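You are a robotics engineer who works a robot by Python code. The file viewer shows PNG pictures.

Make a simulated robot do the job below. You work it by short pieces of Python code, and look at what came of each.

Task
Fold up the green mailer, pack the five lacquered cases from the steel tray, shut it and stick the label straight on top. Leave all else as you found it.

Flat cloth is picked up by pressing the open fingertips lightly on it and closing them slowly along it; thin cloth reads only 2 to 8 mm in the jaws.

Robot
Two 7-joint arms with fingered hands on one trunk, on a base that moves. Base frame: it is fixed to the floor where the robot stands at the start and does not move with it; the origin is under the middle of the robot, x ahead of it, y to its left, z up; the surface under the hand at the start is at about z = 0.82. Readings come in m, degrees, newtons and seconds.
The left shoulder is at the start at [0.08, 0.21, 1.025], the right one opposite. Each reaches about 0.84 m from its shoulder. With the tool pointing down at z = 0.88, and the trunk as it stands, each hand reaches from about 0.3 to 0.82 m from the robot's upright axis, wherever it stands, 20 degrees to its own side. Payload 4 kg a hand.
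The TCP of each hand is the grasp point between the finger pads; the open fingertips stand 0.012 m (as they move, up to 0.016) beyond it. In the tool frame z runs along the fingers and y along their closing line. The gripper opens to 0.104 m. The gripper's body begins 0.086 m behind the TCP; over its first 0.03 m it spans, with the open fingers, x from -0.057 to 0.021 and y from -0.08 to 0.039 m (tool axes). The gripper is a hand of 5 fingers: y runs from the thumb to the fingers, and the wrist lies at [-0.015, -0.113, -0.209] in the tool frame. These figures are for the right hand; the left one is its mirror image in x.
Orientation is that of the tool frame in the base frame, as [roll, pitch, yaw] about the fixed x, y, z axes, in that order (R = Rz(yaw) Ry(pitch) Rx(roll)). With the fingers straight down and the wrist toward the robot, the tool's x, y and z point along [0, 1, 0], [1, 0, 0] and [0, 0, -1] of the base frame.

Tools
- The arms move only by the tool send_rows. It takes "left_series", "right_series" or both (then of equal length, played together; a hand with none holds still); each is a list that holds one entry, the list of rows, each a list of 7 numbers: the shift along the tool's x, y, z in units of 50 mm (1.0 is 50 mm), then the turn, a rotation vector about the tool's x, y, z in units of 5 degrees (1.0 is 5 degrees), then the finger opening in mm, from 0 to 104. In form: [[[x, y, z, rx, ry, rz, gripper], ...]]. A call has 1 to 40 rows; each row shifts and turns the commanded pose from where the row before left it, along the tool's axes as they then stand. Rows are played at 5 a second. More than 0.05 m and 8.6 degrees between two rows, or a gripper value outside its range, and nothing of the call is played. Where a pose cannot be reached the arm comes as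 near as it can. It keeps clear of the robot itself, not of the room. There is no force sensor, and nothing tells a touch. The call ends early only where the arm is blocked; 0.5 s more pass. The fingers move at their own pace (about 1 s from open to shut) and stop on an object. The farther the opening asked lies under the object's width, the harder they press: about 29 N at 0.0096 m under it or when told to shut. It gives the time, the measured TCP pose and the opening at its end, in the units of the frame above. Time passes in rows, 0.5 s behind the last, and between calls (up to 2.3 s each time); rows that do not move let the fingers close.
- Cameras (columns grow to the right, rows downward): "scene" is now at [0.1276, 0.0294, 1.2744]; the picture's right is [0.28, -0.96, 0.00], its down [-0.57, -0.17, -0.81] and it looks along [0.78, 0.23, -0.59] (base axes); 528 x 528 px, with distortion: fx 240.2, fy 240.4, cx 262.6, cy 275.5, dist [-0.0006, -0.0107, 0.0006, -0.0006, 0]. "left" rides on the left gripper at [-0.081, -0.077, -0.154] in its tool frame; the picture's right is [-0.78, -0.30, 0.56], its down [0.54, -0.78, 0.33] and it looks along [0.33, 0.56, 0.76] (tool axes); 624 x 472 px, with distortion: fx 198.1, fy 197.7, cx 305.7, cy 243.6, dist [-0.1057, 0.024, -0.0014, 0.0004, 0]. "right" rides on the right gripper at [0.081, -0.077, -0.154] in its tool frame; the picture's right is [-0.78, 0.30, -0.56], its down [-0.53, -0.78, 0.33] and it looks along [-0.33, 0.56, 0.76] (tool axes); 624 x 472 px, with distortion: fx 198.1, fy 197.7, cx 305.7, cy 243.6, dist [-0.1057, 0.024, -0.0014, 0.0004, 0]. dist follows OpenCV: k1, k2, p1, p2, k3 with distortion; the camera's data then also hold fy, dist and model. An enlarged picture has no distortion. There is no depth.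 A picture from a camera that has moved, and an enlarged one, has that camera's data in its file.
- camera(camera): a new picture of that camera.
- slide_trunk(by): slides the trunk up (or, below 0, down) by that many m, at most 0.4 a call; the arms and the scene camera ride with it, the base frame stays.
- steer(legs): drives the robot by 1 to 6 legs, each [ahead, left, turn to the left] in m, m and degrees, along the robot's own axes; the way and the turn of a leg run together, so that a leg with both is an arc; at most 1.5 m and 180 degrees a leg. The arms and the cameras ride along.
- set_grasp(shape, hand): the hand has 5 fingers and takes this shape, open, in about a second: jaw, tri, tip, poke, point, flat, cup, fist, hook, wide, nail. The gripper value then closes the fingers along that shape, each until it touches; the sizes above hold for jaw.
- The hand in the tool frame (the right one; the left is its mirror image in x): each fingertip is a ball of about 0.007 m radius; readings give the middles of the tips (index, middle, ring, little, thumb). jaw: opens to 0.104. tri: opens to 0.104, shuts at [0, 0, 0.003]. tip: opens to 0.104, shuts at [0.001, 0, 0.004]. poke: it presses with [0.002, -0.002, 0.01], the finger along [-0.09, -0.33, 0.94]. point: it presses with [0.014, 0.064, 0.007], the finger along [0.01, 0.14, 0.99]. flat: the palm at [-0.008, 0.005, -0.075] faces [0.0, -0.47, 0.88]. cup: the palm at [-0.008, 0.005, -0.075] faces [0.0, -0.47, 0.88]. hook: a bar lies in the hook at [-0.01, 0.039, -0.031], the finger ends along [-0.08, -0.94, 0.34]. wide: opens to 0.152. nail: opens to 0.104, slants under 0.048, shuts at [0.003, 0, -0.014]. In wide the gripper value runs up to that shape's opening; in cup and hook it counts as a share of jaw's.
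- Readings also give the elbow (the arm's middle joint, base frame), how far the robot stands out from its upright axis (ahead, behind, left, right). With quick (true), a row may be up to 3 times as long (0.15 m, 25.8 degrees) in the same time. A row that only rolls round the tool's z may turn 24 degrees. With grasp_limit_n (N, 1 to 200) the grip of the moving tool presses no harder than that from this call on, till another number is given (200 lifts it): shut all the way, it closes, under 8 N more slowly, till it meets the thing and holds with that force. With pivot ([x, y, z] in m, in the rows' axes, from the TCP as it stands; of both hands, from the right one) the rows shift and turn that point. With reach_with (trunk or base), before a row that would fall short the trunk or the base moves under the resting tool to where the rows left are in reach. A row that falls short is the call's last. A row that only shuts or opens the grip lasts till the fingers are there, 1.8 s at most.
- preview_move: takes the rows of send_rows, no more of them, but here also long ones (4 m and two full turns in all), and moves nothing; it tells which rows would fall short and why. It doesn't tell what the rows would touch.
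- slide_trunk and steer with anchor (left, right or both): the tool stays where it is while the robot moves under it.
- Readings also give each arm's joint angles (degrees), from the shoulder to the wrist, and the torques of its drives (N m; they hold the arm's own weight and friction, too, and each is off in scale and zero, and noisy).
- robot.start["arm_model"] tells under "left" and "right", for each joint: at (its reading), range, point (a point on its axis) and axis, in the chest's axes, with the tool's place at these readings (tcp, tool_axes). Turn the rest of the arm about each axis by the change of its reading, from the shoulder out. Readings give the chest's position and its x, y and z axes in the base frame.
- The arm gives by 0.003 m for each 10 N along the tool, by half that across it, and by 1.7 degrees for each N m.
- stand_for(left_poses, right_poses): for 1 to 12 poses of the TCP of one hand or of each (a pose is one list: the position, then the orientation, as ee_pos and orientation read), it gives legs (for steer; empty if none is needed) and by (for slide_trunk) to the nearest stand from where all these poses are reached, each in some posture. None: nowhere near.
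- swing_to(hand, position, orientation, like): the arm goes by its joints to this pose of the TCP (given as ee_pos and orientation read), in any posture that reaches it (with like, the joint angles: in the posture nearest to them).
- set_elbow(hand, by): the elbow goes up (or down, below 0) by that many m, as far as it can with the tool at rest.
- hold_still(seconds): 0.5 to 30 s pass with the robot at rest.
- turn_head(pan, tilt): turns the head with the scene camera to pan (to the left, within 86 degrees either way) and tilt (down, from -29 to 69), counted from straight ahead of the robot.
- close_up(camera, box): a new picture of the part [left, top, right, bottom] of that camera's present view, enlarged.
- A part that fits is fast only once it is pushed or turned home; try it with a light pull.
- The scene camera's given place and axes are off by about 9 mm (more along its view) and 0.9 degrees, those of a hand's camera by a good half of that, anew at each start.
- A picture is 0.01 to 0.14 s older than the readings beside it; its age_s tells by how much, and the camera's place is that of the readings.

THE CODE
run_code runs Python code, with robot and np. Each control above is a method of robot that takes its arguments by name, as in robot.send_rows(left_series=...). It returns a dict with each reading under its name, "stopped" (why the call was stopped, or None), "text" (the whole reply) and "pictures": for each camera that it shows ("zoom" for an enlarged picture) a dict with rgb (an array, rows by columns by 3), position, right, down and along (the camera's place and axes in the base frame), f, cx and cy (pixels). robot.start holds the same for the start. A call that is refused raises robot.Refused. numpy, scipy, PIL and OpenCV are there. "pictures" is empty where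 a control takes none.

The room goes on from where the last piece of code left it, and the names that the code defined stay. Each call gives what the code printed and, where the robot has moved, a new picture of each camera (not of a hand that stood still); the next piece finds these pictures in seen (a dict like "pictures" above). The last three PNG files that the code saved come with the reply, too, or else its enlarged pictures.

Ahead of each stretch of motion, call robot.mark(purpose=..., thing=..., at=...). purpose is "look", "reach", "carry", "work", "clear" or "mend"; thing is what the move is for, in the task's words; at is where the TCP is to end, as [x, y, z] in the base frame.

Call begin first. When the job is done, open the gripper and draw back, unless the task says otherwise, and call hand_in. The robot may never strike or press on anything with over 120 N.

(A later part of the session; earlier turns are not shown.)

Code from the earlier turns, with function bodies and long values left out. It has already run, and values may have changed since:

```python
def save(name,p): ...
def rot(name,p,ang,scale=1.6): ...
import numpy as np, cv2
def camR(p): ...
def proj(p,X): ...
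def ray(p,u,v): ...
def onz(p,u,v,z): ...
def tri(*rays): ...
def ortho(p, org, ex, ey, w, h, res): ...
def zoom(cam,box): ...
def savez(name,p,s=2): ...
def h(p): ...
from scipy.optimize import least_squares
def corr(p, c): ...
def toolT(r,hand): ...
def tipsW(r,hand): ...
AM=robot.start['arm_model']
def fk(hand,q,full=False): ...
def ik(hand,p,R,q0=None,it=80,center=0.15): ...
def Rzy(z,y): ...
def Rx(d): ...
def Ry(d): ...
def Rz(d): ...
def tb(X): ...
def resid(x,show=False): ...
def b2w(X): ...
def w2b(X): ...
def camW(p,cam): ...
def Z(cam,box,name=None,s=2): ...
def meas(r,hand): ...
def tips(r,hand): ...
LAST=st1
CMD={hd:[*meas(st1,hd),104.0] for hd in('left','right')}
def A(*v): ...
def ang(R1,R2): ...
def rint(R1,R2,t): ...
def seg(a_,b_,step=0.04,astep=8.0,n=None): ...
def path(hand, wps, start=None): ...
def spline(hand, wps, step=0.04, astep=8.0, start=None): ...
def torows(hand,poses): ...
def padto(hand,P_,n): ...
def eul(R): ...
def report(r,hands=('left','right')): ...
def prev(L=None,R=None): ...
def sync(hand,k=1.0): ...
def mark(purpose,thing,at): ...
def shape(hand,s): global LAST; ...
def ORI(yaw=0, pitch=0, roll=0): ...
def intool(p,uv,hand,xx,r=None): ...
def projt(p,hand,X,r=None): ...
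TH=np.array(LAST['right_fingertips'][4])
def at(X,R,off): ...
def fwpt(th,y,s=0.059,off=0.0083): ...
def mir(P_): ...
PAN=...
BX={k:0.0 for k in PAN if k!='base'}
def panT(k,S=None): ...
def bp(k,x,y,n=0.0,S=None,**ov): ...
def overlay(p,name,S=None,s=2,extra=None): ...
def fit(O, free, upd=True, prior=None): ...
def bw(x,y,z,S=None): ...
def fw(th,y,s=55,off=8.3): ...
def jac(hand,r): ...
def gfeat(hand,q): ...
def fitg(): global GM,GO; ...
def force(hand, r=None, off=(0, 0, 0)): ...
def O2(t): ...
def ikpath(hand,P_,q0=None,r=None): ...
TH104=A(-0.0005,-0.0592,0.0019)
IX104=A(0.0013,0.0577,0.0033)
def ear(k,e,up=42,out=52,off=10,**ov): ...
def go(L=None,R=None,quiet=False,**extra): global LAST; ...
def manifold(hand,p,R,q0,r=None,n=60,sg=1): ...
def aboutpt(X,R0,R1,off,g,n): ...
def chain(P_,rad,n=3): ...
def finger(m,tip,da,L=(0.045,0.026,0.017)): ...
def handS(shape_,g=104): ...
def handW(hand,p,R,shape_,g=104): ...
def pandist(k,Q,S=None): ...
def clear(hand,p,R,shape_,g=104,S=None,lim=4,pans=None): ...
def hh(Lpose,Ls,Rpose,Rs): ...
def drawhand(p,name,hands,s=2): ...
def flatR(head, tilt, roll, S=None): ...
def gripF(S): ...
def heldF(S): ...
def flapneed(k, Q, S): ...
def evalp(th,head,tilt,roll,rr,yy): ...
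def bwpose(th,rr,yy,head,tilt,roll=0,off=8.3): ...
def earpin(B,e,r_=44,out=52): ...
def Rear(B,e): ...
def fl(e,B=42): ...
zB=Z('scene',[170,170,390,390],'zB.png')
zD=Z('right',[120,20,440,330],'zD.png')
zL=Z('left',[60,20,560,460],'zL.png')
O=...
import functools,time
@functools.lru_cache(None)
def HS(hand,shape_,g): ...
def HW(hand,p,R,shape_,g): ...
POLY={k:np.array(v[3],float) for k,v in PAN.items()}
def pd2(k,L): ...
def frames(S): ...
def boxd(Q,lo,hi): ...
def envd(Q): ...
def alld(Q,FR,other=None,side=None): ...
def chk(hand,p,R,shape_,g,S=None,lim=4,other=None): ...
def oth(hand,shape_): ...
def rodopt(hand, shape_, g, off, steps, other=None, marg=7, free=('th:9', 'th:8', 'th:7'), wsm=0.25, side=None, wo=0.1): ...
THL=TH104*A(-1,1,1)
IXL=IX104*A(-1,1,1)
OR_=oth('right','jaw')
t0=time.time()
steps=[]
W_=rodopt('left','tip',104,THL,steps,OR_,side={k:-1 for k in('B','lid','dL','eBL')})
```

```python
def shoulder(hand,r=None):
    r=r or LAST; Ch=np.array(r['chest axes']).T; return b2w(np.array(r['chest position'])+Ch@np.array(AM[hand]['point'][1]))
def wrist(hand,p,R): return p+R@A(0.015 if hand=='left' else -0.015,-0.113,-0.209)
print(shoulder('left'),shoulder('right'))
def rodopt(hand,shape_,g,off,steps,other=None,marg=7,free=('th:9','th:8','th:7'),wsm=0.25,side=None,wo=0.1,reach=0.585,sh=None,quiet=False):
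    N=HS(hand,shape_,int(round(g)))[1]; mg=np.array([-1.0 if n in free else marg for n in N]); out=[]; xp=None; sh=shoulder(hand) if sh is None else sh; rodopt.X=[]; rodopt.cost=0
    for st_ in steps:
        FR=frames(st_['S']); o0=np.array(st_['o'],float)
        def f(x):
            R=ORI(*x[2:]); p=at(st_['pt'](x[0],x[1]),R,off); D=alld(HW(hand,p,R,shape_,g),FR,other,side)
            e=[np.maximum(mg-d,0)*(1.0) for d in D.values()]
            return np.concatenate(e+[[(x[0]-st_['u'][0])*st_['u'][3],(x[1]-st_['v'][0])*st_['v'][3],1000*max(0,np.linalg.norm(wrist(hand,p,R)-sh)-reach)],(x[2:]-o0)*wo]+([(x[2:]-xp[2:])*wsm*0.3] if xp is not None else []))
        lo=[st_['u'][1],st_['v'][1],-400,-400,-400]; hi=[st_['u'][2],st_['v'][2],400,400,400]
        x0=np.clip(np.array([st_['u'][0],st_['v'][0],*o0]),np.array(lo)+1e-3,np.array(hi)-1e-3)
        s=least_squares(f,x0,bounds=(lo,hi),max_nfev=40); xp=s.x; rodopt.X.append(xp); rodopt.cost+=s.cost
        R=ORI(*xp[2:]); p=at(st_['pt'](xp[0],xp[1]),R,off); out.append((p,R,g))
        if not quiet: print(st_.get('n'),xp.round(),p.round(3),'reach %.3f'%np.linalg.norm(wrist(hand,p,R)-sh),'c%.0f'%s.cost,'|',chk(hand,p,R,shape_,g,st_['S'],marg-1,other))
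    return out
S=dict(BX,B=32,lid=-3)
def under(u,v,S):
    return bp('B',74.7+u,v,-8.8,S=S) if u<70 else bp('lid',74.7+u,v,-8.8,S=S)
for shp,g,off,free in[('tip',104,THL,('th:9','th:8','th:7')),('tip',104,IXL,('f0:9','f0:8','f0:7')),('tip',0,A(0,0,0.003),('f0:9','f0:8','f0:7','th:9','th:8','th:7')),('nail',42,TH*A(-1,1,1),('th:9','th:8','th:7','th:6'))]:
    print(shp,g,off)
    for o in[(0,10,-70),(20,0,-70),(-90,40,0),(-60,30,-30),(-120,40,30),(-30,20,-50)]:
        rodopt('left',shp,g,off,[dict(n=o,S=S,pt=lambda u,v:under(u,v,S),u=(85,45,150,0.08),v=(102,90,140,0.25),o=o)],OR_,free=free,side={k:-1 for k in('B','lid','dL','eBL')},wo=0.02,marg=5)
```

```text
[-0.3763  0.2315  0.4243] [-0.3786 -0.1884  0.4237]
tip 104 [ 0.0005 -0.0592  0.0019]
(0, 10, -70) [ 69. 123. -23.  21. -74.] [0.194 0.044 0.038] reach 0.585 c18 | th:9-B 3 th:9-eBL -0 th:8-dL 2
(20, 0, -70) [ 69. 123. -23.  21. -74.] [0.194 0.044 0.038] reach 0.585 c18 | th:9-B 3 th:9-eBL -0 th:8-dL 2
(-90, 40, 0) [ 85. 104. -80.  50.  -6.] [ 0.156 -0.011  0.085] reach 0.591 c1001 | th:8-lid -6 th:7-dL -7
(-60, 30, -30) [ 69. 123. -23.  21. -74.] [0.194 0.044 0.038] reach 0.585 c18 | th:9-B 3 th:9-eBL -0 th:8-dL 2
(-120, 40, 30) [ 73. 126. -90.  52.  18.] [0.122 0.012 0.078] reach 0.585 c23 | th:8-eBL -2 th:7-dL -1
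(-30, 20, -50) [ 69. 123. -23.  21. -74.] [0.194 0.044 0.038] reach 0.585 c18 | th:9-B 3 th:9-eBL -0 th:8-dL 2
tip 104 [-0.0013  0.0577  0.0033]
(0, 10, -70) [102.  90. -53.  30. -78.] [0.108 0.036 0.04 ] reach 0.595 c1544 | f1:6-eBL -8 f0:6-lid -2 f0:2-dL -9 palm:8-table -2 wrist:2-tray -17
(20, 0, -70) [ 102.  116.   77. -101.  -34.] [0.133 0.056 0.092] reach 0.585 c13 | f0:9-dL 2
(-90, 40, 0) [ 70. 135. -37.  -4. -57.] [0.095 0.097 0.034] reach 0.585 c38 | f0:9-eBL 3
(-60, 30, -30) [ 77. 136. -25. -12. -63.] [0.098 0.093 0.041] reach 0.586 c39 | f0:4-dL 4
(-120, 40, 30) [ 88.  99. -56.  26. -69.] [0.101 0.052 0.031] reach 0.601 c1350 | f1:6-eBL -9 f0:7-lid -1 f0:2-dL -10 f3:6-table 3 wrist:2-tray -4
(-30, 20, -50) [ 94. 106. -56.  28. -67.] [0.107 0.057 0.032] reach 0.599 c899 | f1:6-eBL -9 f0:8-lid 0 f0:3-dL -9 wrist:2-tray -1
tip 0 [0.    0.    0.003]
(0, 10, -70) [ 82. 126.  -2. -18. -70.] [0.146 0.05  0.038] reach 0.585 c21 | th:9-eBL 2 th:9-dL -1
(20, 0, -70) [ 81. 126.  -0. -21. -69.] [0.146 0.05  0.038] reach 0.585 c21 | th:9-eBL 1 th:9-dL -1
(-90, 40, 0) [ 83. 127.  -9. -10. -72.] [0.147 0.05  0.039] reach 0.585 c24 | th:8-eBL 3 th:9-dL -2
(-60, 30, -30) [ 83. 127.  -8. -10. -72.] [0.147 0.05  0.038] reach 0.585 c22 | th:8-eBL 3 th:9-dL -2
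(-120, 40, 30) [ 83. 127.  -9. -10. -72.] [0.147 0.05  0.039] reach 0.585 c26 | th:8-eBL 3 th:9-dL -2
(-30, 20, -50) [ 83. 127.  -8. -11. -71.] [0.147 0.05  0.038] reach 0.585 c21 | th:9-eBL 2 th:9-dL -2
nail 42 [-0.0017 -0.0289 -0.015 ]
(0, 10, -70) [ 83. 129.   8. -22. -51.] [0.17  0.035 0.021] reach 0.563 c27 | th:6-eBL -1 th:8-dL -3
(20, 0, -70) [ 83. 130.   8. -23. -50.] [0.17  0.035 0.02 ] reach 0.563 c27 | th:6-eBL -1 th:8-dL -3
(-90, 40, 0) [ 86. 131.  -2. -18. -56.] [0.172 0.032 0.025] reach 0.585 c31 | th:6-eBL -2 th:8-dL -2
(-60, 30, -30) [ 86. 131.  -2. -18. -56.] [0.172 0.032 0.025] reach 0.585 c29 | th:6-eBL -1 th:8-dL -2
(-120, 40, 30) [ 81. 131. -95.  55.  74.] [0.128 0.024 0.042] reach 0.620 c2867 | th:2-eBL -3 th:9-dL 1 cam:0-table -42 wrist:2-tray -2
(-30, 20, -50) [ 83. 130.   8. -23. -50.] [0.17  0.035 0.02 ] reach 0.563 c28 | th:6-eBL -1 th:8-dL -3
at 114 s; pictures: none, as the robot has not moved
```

```python
def under(u,v,S):
    return bp('B',74.7+u,v,-8.8,S=S) if u<70 else bp('lid',74.7+u,v,-8.8,S=S)
def mk(tab):
    out=[]
    for th,u,v,o in tab:
        S=dict(BX,B=th,lid=-2,dL=2); out.append(dict(n=th,S=S,pt=(lambda u,v,S=S:under(u,v,S)),u=u,v=v,o=o))
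    return out
tab=[(32,(100,95,150,.08),(105,95,132,.2),(0,0,-65)),(45,(90,85,130,.08),(103,95,125,.2),(0,0,-62)),(60,(70,55,110,.1),(100,92,108,.2),(0,0,-60)),(75,(60,52,80,.15),(100,90,106,.2),(0,0,-55)),
(90,(58,52,66,.2),(100,90,106,.2),(0,0,-52)),(112,(58,52,66,.2),(100,90,106,.2),(0,0,-50)),(135,(58,52,66,.2),(100,90,106,.2),(0,0,-48))]
sd={k:-1 for k in('B','lid','dL','eBL')}
for dz in(0,-0.08):
  for shp,g,off,free in[('tip',104,THL,('th:9','th:8','th:7')),('tip',0,A(0,-0.0075,0.003),('f0:9','f0:8','f0:7','th:9','th:8','th:7'))]:
    print(dz,shp,g)
    W_=rodopt('left',shp,g,off,mk(tab),OR_,free=free,side=sd,wo=0.04,marg=6,sh=shoulder('left')+A(0,0,dz),reach=0.59)
```

```text
0 tip 104
32 [150. 132.  73. -65. -66.] [0.259 0.058 0.05 ] reach 0.591 c67 | th:9-dL -0 palm:6-table 5
45 [106. 105.  53. -60. -64.] [0.206 0.022 0.048] reach 0.590 c10 | th:9-lid -1 th:9-dL -0
60 [ 75. 100.  36. -49. -64.] [0.17  0.016 0.044] reach 0.573 c4 | th:9-B 1 th:9-lid -1 th:8-dL 1
75 [ 60. 100.  28. -38. -62.] [0.15  0.021 0.042] reach 0.541 c2 | th:9-B -1 th:7-eBL 4 th:9-lid 4 th:8-dL 5
90 [ 58. 100.  22. -29. -60.] [0.136 0.025 0.047] reach 0.514 c1 | th:9-B -1
112 [ 58. 100.  17. -23. -58.] [0.114 0.028 0.048] reach 0.485 c1 | th:9-B -0
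135 [ 58. 100.  13. -18. -56.] [0.093 0.032 0.04 ] reach 0.464 c1 | th:9-B -0
0 tip 0
32 [ 95. 132.  -6.  11. -79.] [0.165 0.055 0.045] reach 0.544 c43 | th:7-dL -4 palm:8-table 5
45 [ 85. 125.  -7. -10. -81.] [0.146 0.047 0.056] reach 0.590 c36 | th:7-dL -2
60 [ 71. 108.   5. -30. -80.] [0.121 0.031 0.059] reach 0.592 c51 | th:8-B -1 th:8-eBL 1 th:9-lid -0 th:7-dL -1
75 [ 61. 106.  -2. -40. -57.] [0.102 0.029 0.058] reach 0.590 c7 | th:9-B -0 th:8-eBL 1 th:8-lid 2 th:7-dL 3
90 [ 58. 100.  -6. -36. -56.] [0.086 0.025 0.059] reach 0.568 c1 | th:9-B -0 th:7-eBL 4 th:8-lid 4
112 [ 58. 100.  -4. -28. -55.] [0.064 0.028 0.059] reach 0.513 c1 | th:9-B -0 th:7-eBL 5 th:8-lid 5
135 [ 58. 100.  -3. -22. -53.] [0.043 0.031 0.049] reach 0.472 c1 | th:9-B -0
-0.08 tip 104
32 [131. 112.  50. -53. -84.] [0.245 0.027 0.058] reach 0.591 c27 | th:9-lid 0 th:9-dL -1
45 [ 94. 103.  33. -49. -81.] [0.199 0.01  0.055] reach 0.590 c4 | th:9-lid -1 th:9-dL 0
60 [ 70. 100.  25. -38. -76.] [0.169 0.013 0.05 ] reach 0.546 c2 | th:9-B -1 th:9-lid -1 th:8-dL 1
75 [ 60. 100.  20. -30. -72.] [0.151 0.019 0.049] reach 0.512 c2 | th:9-B -1 th:7-eBL 4 th:9-lid 4 th:8-dL 5
90 [ 58. 100.  15. -23. -67.] [0.137 0.023 0.052] reach 0.483 c1 | th:9-B -1 th:7-eBL 5
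112 [ 58. 100.  12. -18. -64.] [0.115 0.027 0.052] reach 0.452 c1 | th:9-B -0
135 [ 58. 100.   9. -14. -60.] [0.094 0.03  0.043] reach 0.427 c0 | th:9-B -0
-0.08 tip 0
32 [ 95. 132.  -6.  11. -79.] [0.165 0.055 0.045] reach 0.495 c43 | th:7-dL -4 palm:8-table 5
45 [ 85. 125. -13. -16. -81.] [0.146 0.045 0.055] reach 0.590 c32 | th:7-dL -1
60 [ 68. 108. -13. -22. -82.] [0.119 0.03  0.057] reach 0.590 c9 | th:9-B -0 th:8-eBL 1 th:9-lid -0 th:9-dL 0
75 [ 63. 102. -18. -27. -73.] [0.101 0.024 0.06 ] reach 0.590 c2 | th:9-B -0 th:7-eBL 3 th:9-lid 2 th:8-dL 3
90 [ 58. 100. -18. -25. -69.] [0.086 0.025 0.06 ] reach 0.560 c1 | th:9-B -0 th:7-eBL 4 th:8-lid 5
112 [ 58. 100. -14. -20. -65.] [0.064 0.028 0.059] reach 0.501 c1 | th:9-B -0 th:7-eBL 4
135 [ 58. 100. -11. -15. -61.] [0.043 0.031 0.05 ] reach 0.452 c1 | th:9-B -0 th:7-eBL 5
at 114 s; pictures: none, as the robot has not moved
```

```python
def under(u,v,S):
    return bp('B' if u<70 else ('lid' if v<107.5 else 'dL'),74.7+u,v,-8.8,S=S)
def mk(tab):
    out=[]
    for th,dl,u,v,o in tab:
        S=dict(BX,B=th,lid=-2,dL=dl); out.append(dict(n=th,S=S,pt=(lambda u,v,S=S:under(u,v,S)),u=u,v=v,o=o))
    return out
tab=[(33,8,(105,100,120,.1),(135,120,142,.2),(0,0,-72)),(46,16,(95,88,110,.1),(115,100,128,.2),(0,0,-68)),(60,12,(75,55,95,.1),(101,92,107,.2),(0,0,-64)),(75,6,(61,52,80,.15),(100,90,106,.2),(0,0,-60)),
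(90,4,(58,52,66,.2),(100,90,106,.2),(0,0,-56)),(105,4,(58,52,66,.2),(100,90,106,.2),(0,0,-53)),(120,4,(58,52,66,.2),(100,90,106,.2),(0,0,-50)),(135,4,(58,52,66,.2),(100,90,106,.2),(0,0,-48))]
W_=rodopt('left','tip',104,THL,mk(tab),OR_,free=('th:9','th:8','th:7','th:6'),side=sd,wo=0.12,marg=5,reach=0.585)
for q in ikpath('left',W_): print(q)
for th in(110,120,125,130,135,140):
    print(th,chk('right',*meas(LAST,'right'),'jaw',84,dict(BX,B=th,lid=-2),6))
```

```text
33 [100. 138.   1.   1. -78.] [0.219 0.062 0.053] reach 0.585 c1 | th:9-dL -1
46 [ 95. 115.  -0.  -1. -72.] [0.201 0.039 0.066] reach 0.559 c0 | th:9-lid 2 th:9-dL -1
60 [ 75. 101.  -2.  -2. -67.] [0.173 0.023 0.063] reach 0.537 c0 | th:9-B 1 th:9-lid -1 th:8-dL -1
75 [ 61. 100.  -0.  -1. -62.] [0.153 0.026 0.06 ] reach 0.504 c0 | th:9-B -1 th:7-eBL 1 th:8-lid 1 th:7-dL 2
90 [ 58. 100.  -0.  -0. -58.] [0.137 0.028 0.061] reach 0.481 c0 | th:9-B -1 th:7-eBL 3 th:8-lid 4
105 [ 58. 100.  -0.  -0. -54.] [0.122 0.03  0.062] reach 0.462 c0 | th:9-B -1
120 [ 58. 100.  -0.  -0. -51.] [0.107 0.032 0.058] reach 0.446 c0 | th:9-B -0
135 [ 58. 100.  -0.  -0. -49.] [0.094 0.033 0.051] reach 0.436 c0 | th:9-B -0
(array([  9.,  45., -22.,  19., 117., -51., -34.]), np.float64(0.0), np.float64(0.0))
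(array([ 10.,  40., -24.,  36., 100., -46., -19.]), np.float64(0.0), np.float64(0.0))
(array([ 12.,  35., -26.,  46.,  90., -46., -11.]), np.float64(0.0), np.float64(0.0))
(array([ 16.,  29., -30.,  59.,  77., -43.,  -1.]), np.float64(0.0), np.float64(0.0))
(array([ 19.,  26., -33.,  66.,  67., -43.,   7.]), np.float64(0.0), np.float64(0.0))
(array([ 21.,  23., -35.,  72.,  59., -45.,  13.]), np.float64(0.0), np.float64(0.0))
(array([ 22.,  21., -36.,  77.,  53., -46.,  16.]), np.float64(0.0), np.float64(0.0))
(array([ 23.,  18., -36.,  80.,  48., -47.,  17.]), np.float64(0.0), np.float64(0.0))
110 f1:9-base 1 th:2-F 2 f0:9-sL 3 th:9-table -3
120 f1:9-base 1 th:2-F 2 f0:9-sL 3 th:9-table -3
125 f1:9-base 1 th:2-F 2 f0:9-sL 3 th:9-table -3
130 f1:9-base 1 th:2-F 2 f0:9-sL 3 th:9-table -3
135 f1:9-base 1 th:2-F 2 f0:9-sL 3 th:9-table -3
140 f1:9-base 1 th:2-F 2 palm:6-lid -5 wrist:1-tuck -2 f0:9-sL 3 th:9-table -3
at 114 s; pictures: none, as the robot has not moved
```

```python
def scan(hand,P_,shape_,S=None,lim=4,other=None):
    for i,(p,R,g) in enumerate(P_):
        c=chk(hand,p,R,shape_,g,S,lim,other)
        if c: print(i,p.round(3),c)
S=dict(BX,B=31,lid=-3)
Rpre=ORI(0,0,-72); ppre=at(bp('lid',74.7+103,168,-14,S=S),Rpre,THL); print(ppre)
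p0,R0,_=CMD['left']
L=spline('left',[(p0+A(-0.004,0.018,0.022),R0,55),(A(0.15,0.165,0.075),rint(R0,Rpre,0.55),95),(ppre+A(-0.004,0.025,0.006),Rpre,104),(ppre,Rpre,104)],step=0.035)
print(len(L)); scan('left',L,'tip',S,7,OR_); prev(L)
```

```text
[0.2306 0.0879 0.0422]
17
every row is in reach
left fingertips at the last pose, as now bent (base frame): [[1.066, 0.245, 0.862], [1.055, 0.304, 0.869], [1.057, 0.317, 0.857], [1.06, 0.326, 0.847], [1.015, 0.265, 0.863]]
at 114 s; pictures: scene
```

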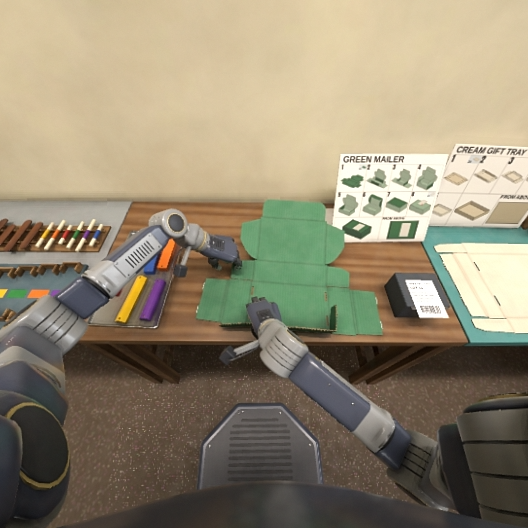

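```python
mark('reach','back wall of the green mailer',ppre)
r=go(L)
print(force('left'),force('right'))
zB=Z('scene',[170,170,390,390],'zB.png'); zD=Z('right',[120,20,440,330],'zD.png'); zL=Z('left',[100,60,540,440],'zL.png')
```

```text
left p [0.2303 0.0888 0.041 ] err mm [-0.3  0.9 -1.2] rot [-0.3  0.   0.2] gap 0.0957 q [ 10.  52. -37.   9. 129. -53. -38.] tq [0.0, 15.86, 0.64, 3.7, 0.76, -0.86, -0.16]
[-1.  -0.3 -1. ] [  1.5   2.4 -18.5]
at 119 s; pictures: scene, left, zB.png, zD.png, zL.png
```

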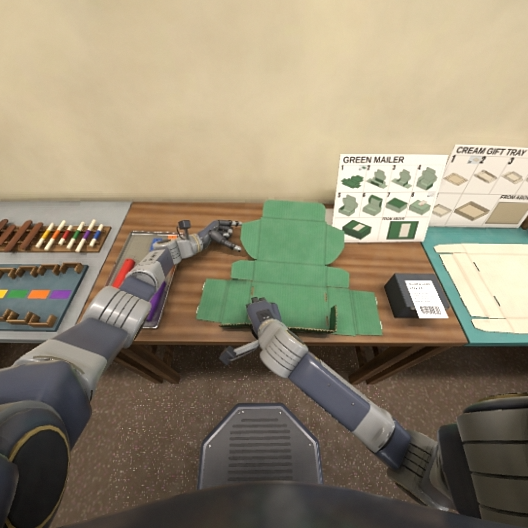

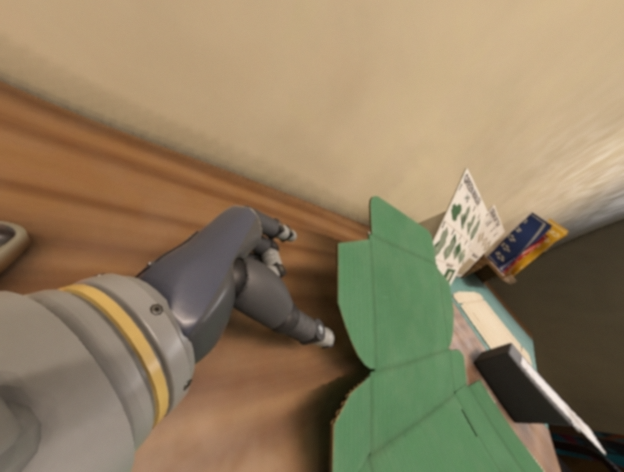

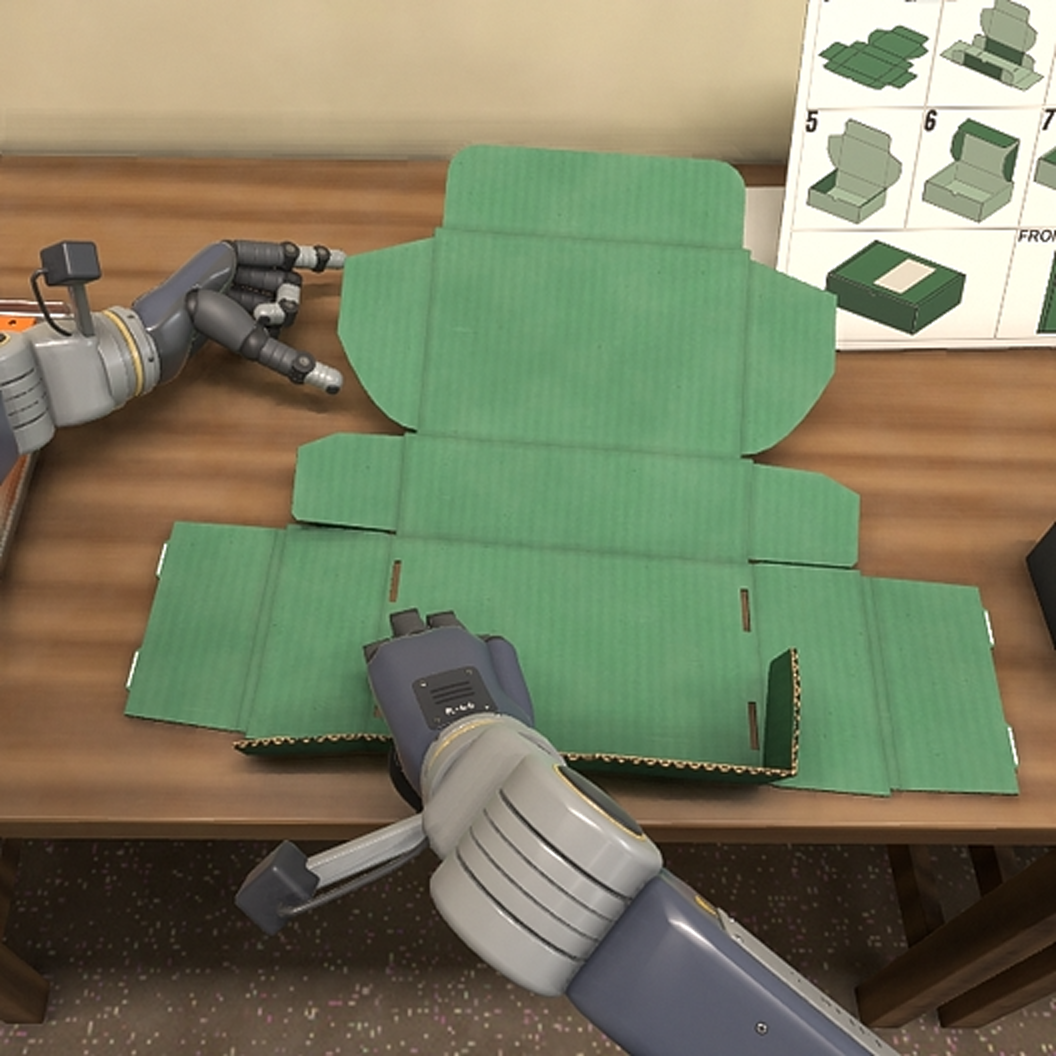

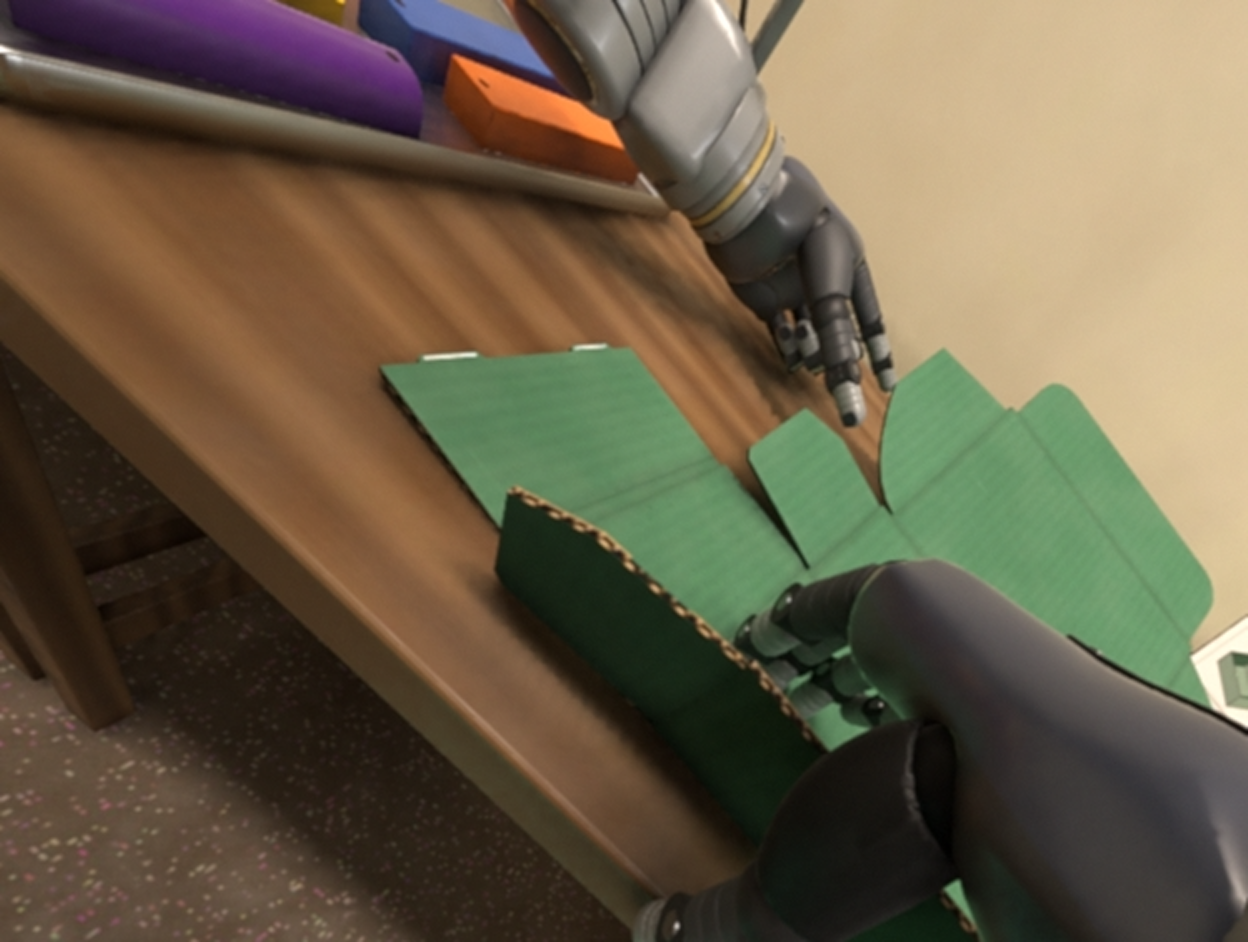

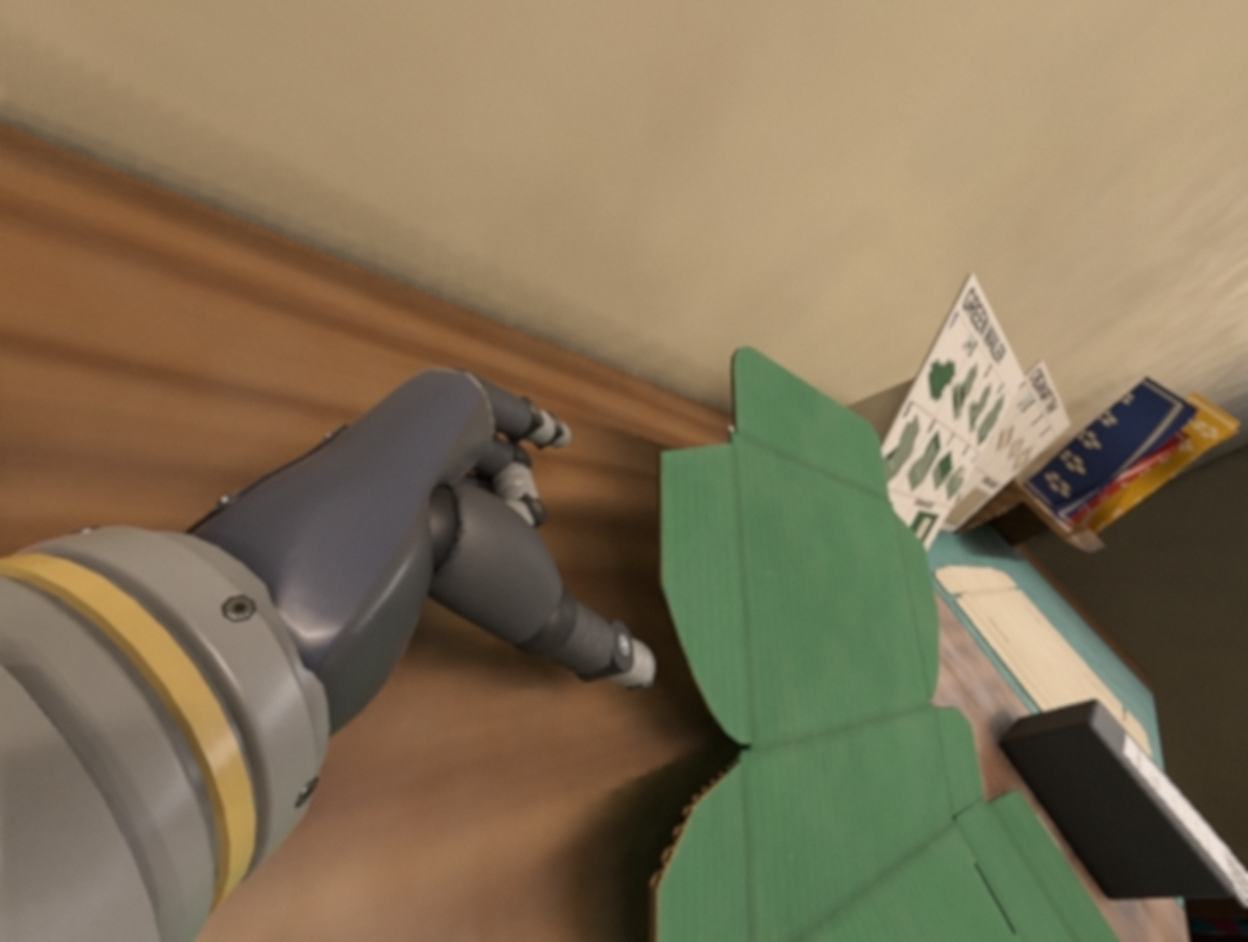

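```python
BX.update(eBL=10)
O=[(zB,(124,714),'iL',(-68.4,261)),(zB,(174,522),'iL',(68.4,261)),(zB,(1018,793),'iR',(-68.4,-261)),(zB,(979,587),'iR',(68.4,-261)),
(zB,(345,258),'dL',(261.5,167)),(zB,(835,295),'dR',(261.5,-167)),(zB,(443,228),'tuck',(289.5,102.5)),(zB,(744,250),'tuck',(289.5,-102.5)),(zB,(298,448),'eBL',(126.5,185)),
(zD,(383,366),'iL',(-68.4,261)),(zD,(632,349),'iL',(68.4,261)),(zD,(1010,409),'lid',(289.5,107.5)),(zD,(892,513),'B',(144.5,110)),(zD,(807,409),'eBL',(126.5,185)),(zD,(749,452),'eBL',(80,184)),(zD,(945,349),'dL',(261.5,167)),
(zL,(661,452),'dL',(261.5,167)),(zL,(661,582),'dL',(206,167)),(zL,(750,746),'B',(144.5,108)),(zL,(657,880),'eBL',(139,161))]
fit(O,['x','y','yaw','B','lid','eBL','dL'])
p,R=meas(r,'left'); print(((tips(r,'left')-p)@R*1000).round(1))
overlay(zD,'o2.png'); overlay(zL,'o3.png')
```

```text
{'x': -16.1, 'y': -62.5, 'yaw': -5.6, 'B': 28.8, 'lid': -4.6, 'eBL': 14.3, 'dL': 5.2} res mm [ 2.9  2.5  1.5  4.2  2.8  0.5  3.2  3.2  2.2  3.3  2.8  2.   1.8  2.   3.2  3.6  0.9  4.9  7.  32.4]
[[  0.   57.2   2.1]
 [  9.6  -4.  -47.1]
 [ 25.5  -7.6 -56.4]
 [ 37.4  -8.5 -62.4]
 [ -0.3 -59.6   1.1]]
at 119 s; pictures: o2.png, o3.png
```

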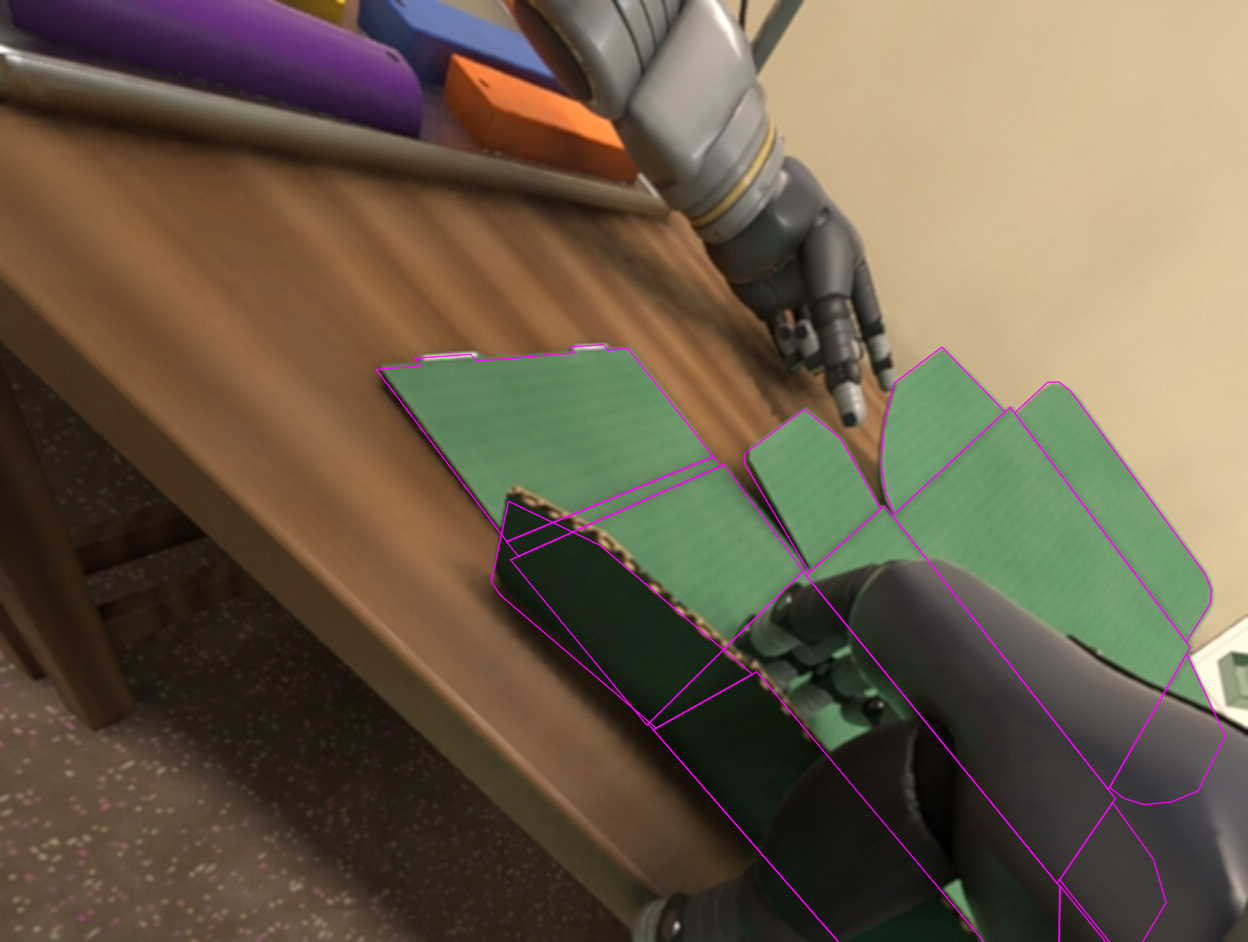

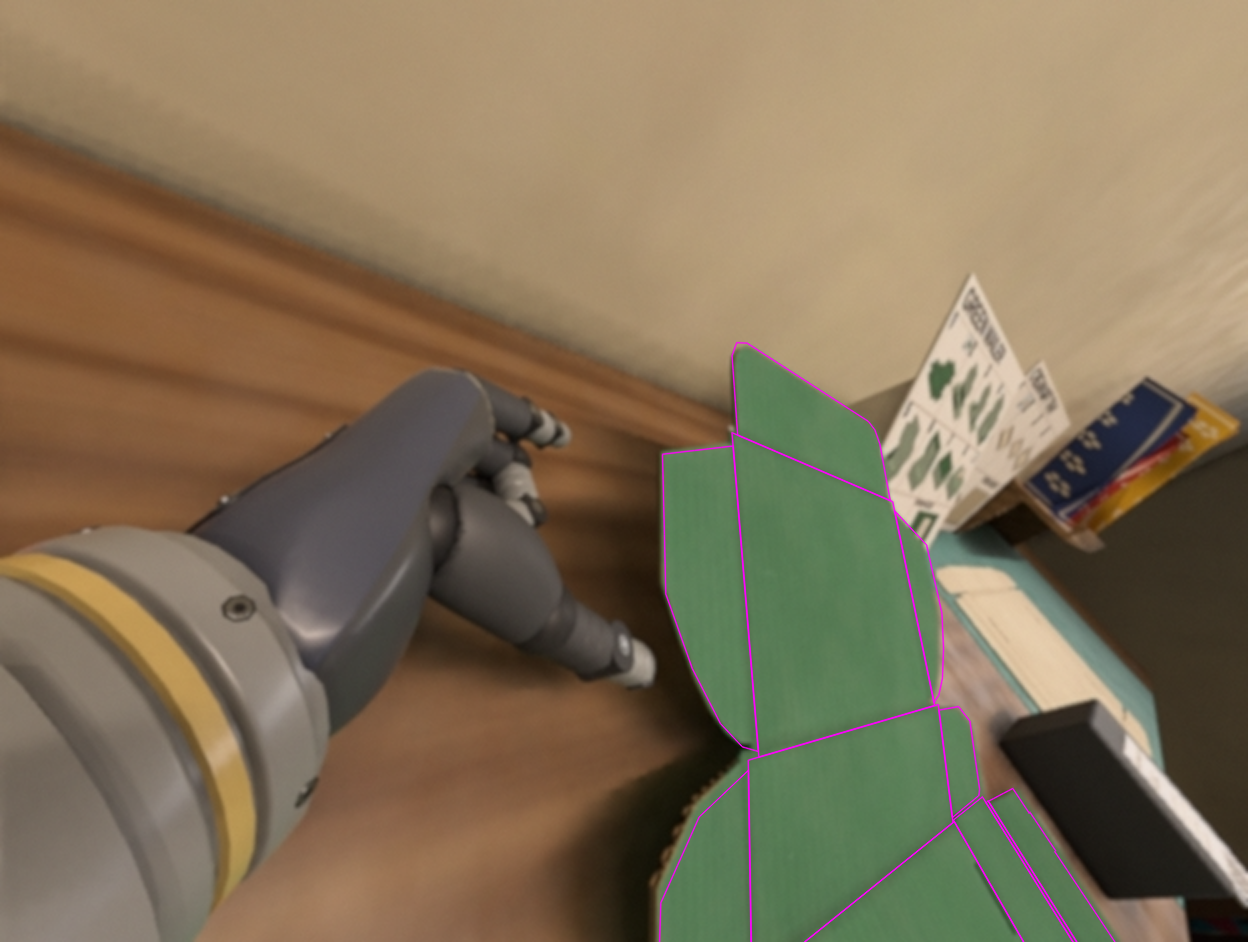

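```python
BX.update(x=-15.2,y=-63.5,yaw=-5.8,B=29,lid=-4.4,eBL=13,dL=5)
tab=[(31,8,(103,100,120,.1),(140,130,145,.2),(0,0,-74)),(46,16,(95,88,110,.1),(115,100,128,.2),(0,0,-70)),(60,12,(76,55,95,.1),(101,92,107,.2),(0,0,-66)),(75,6,(62,52,80,.15),(100,90,106,.2),(0,0,-61)),
(90,5,(59,52,66,.2),(100,90,106,.2),(0,0,-57)),(105,5,(59,52,66,.2),(100,90,106,.2),(0,0,-54)),(120,5,(59,52,66,.2),(100,90,106,.2),(0,0,-51)),(130,5,(59,52,66,.2),(100,90,106,.2),(0,0,-49)),(140,5,(59,52,66,.2),(100,90,106,.2),(0,0,-48))]
W_=rodopt('left','tip',104,THL,mk(tab),OR_,free=('th:9','th:8','th:7','th:6'),side=sd,wo=0.12,marg=5,reach=0.588)
S=dict(BX)
Rin=ORI(0,0,-73); pin_=at(bp('lid',74.7+104,150,-10.5,S=S),Rin,THL); print(pin_,chk('left',pin_,Rin,'tip',104,S,7))
L=spline('left',[(pin_,Rin,104)]+W_[:5],step=0.014); print(len(L))
mark('work','back wall of the green mailer',W_[4][0])
r=go(L,grasp_limit_n=200)
print(force('left',off=THL),force('right'))
zB=Z('scene',[170,170,390,390],'zB.png'); zD=Z('right',[120,20,440,330],'zD.png')
```

```text
31 [101. 141.   1.   0. -76.] [0.221 0.064 0.051] reach 0.588 c0 | th:8-dL -1
46 [ 95. 115.  -0.  -0. -72.] [0.201 0.04  0.066] reach 0.558 c0 | th:9-lid 2 th:9-dL -1
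60 [ 76. 101.  -1.  -2. -69.] [0.174 0.024 0.064] reach 0.537 c0 | th:9-B 1 th:9-lid -1 th:8-dL -1
75 [ 62. 100.  -0.  -0. -63.] [0.153 0.027 0.061] reach 0.505 c0 | th:9-B -1 th:7-eBL 2 th:8-lid 1 th:7-dL 2
90 [ 59. 100.  -0.  -0. -59.] [0.137 0.029 0.062] reach 0.482 c0 | th:9-B -1 th:7-eBL 3 th:8-lid 3
105 [ 59. 100.  -0.  -0. -55.] [0.122 0.03  0.063] reach 0.462 c0 | th:9-B -1
120 [ 59. 100.  -0.  -0. -52.] [0.107 0.032 0.059] reach 0.447 c0 | th:9-B -0
130 [ 59. 100.  -0.  -0. -50.] [0.097 0.033 0.054] reach 0.438 c0 | th:9-B -0
140 [ 59. 100.  -0.  -0. -49.] [0.089 0.034 0.048] reach 0.432 c0 | th:9-B -0
[0.2295 0.0701 0.0416] th:8-dL 4
10
left p [0.1377 0.0295 0.0622] err mm [ 0.5  0.8 -0.1] rot [-0.5  0.  -0. ] gap 0.0937 q [ 38.  42. -79.  66.  94. -24.  12.] tq [-1.27, 8.7, 2.27, 4.22, 0.41, -0.1, -0.04]
[-2.8 -1.1 -2.5] [  3.1   2.7 -19.8]
at 123 s; pictures: scene, left, zB.png, zD.png
```

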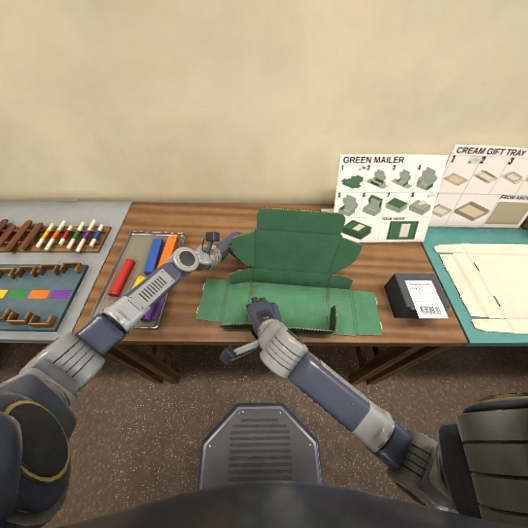

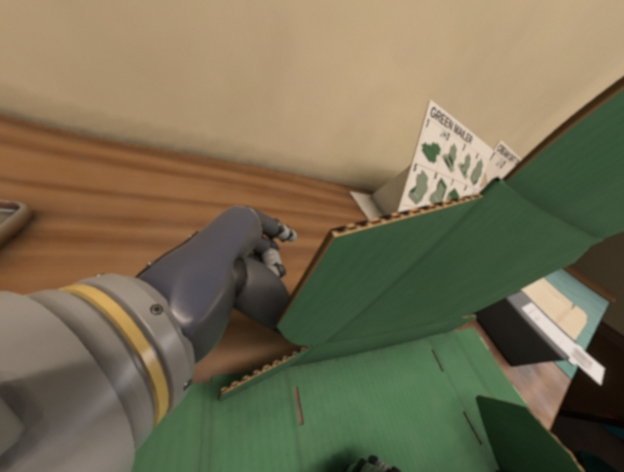

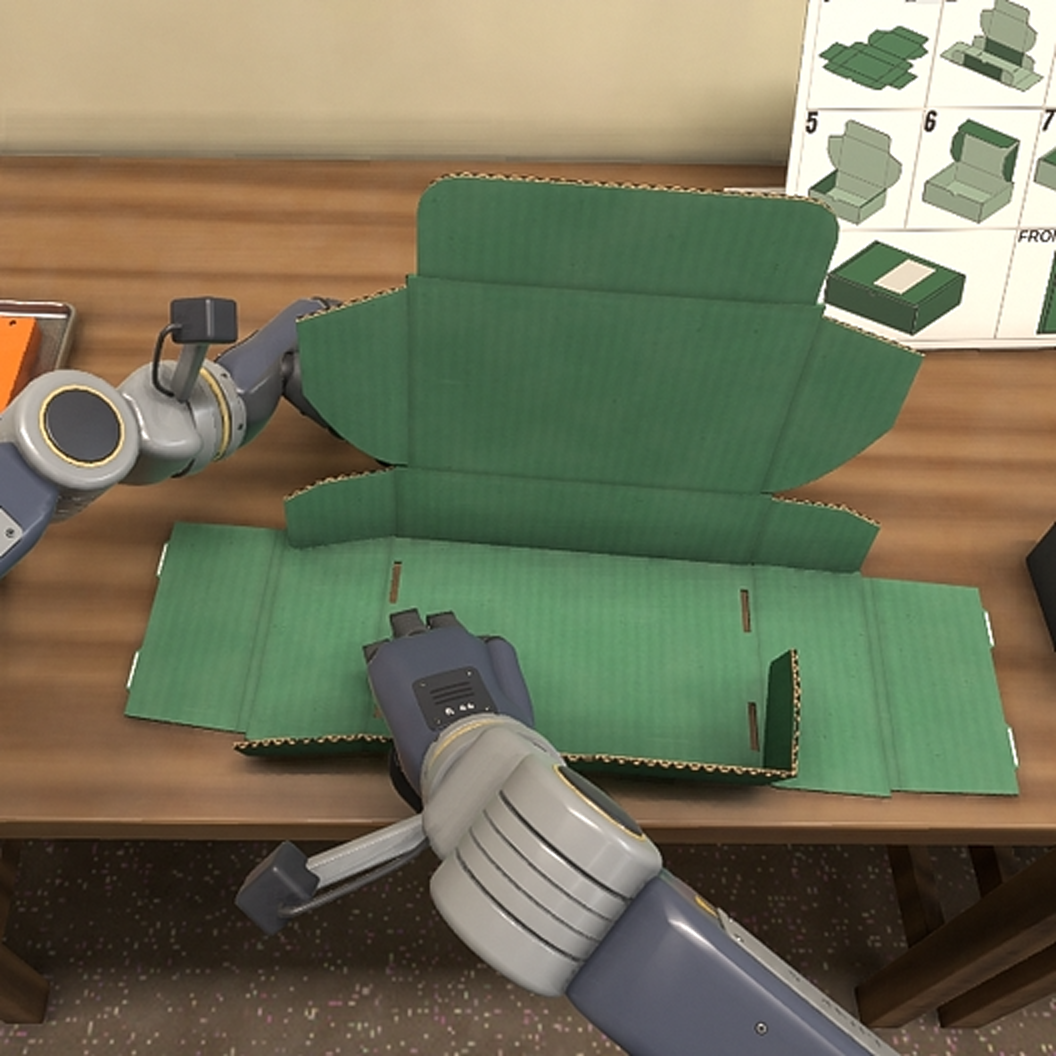

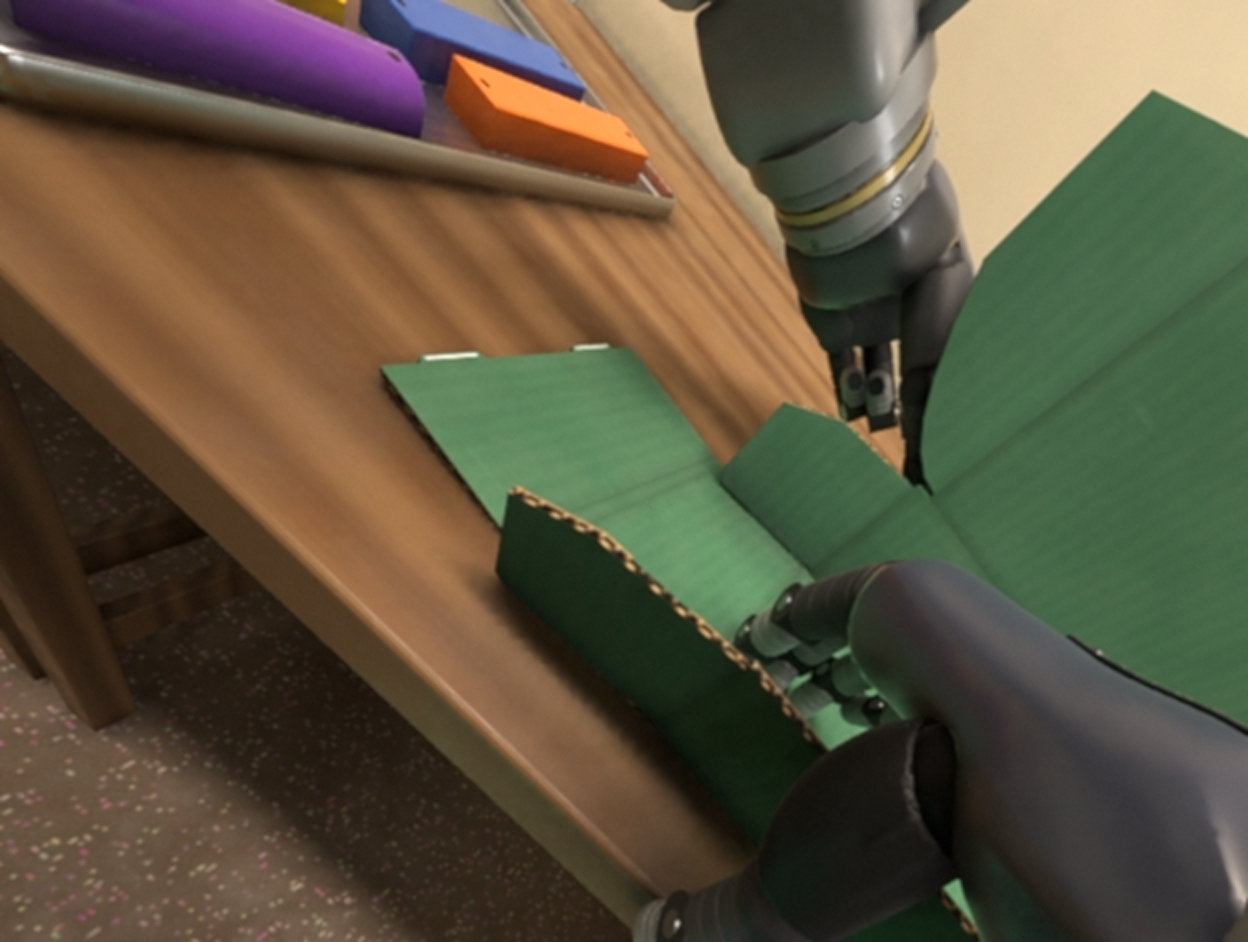

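```python
L=spline('left',W_[5:7],step=0.008); print(len(L))
mark('work','back wall of the green mailer',W_[8][0])
r=go(L)
print(force('left',off=THL),force('right'))
zB=Z('scene',[170,170,390,390],'zB.png'); zD=Z('right',[120,20,440,330],'zD.png')
```

```text
4
left p [0.1105 0.033  0.0633] err mm [3.8 1.2 4.3] rot [-0.5 -0.2  0.2] gap 0.0902 q [ 45.  44. -90.  77.  70. -22.  37.] tq [-2.81, 6.51, -0.45, 4.04, 0.27, -0.85, -0.31]
[-8.2 -1.6 -5.8] [  2.4   2.9 -21.1]
at 125 s; pictures: scene, left, zB.png, zD.png
```

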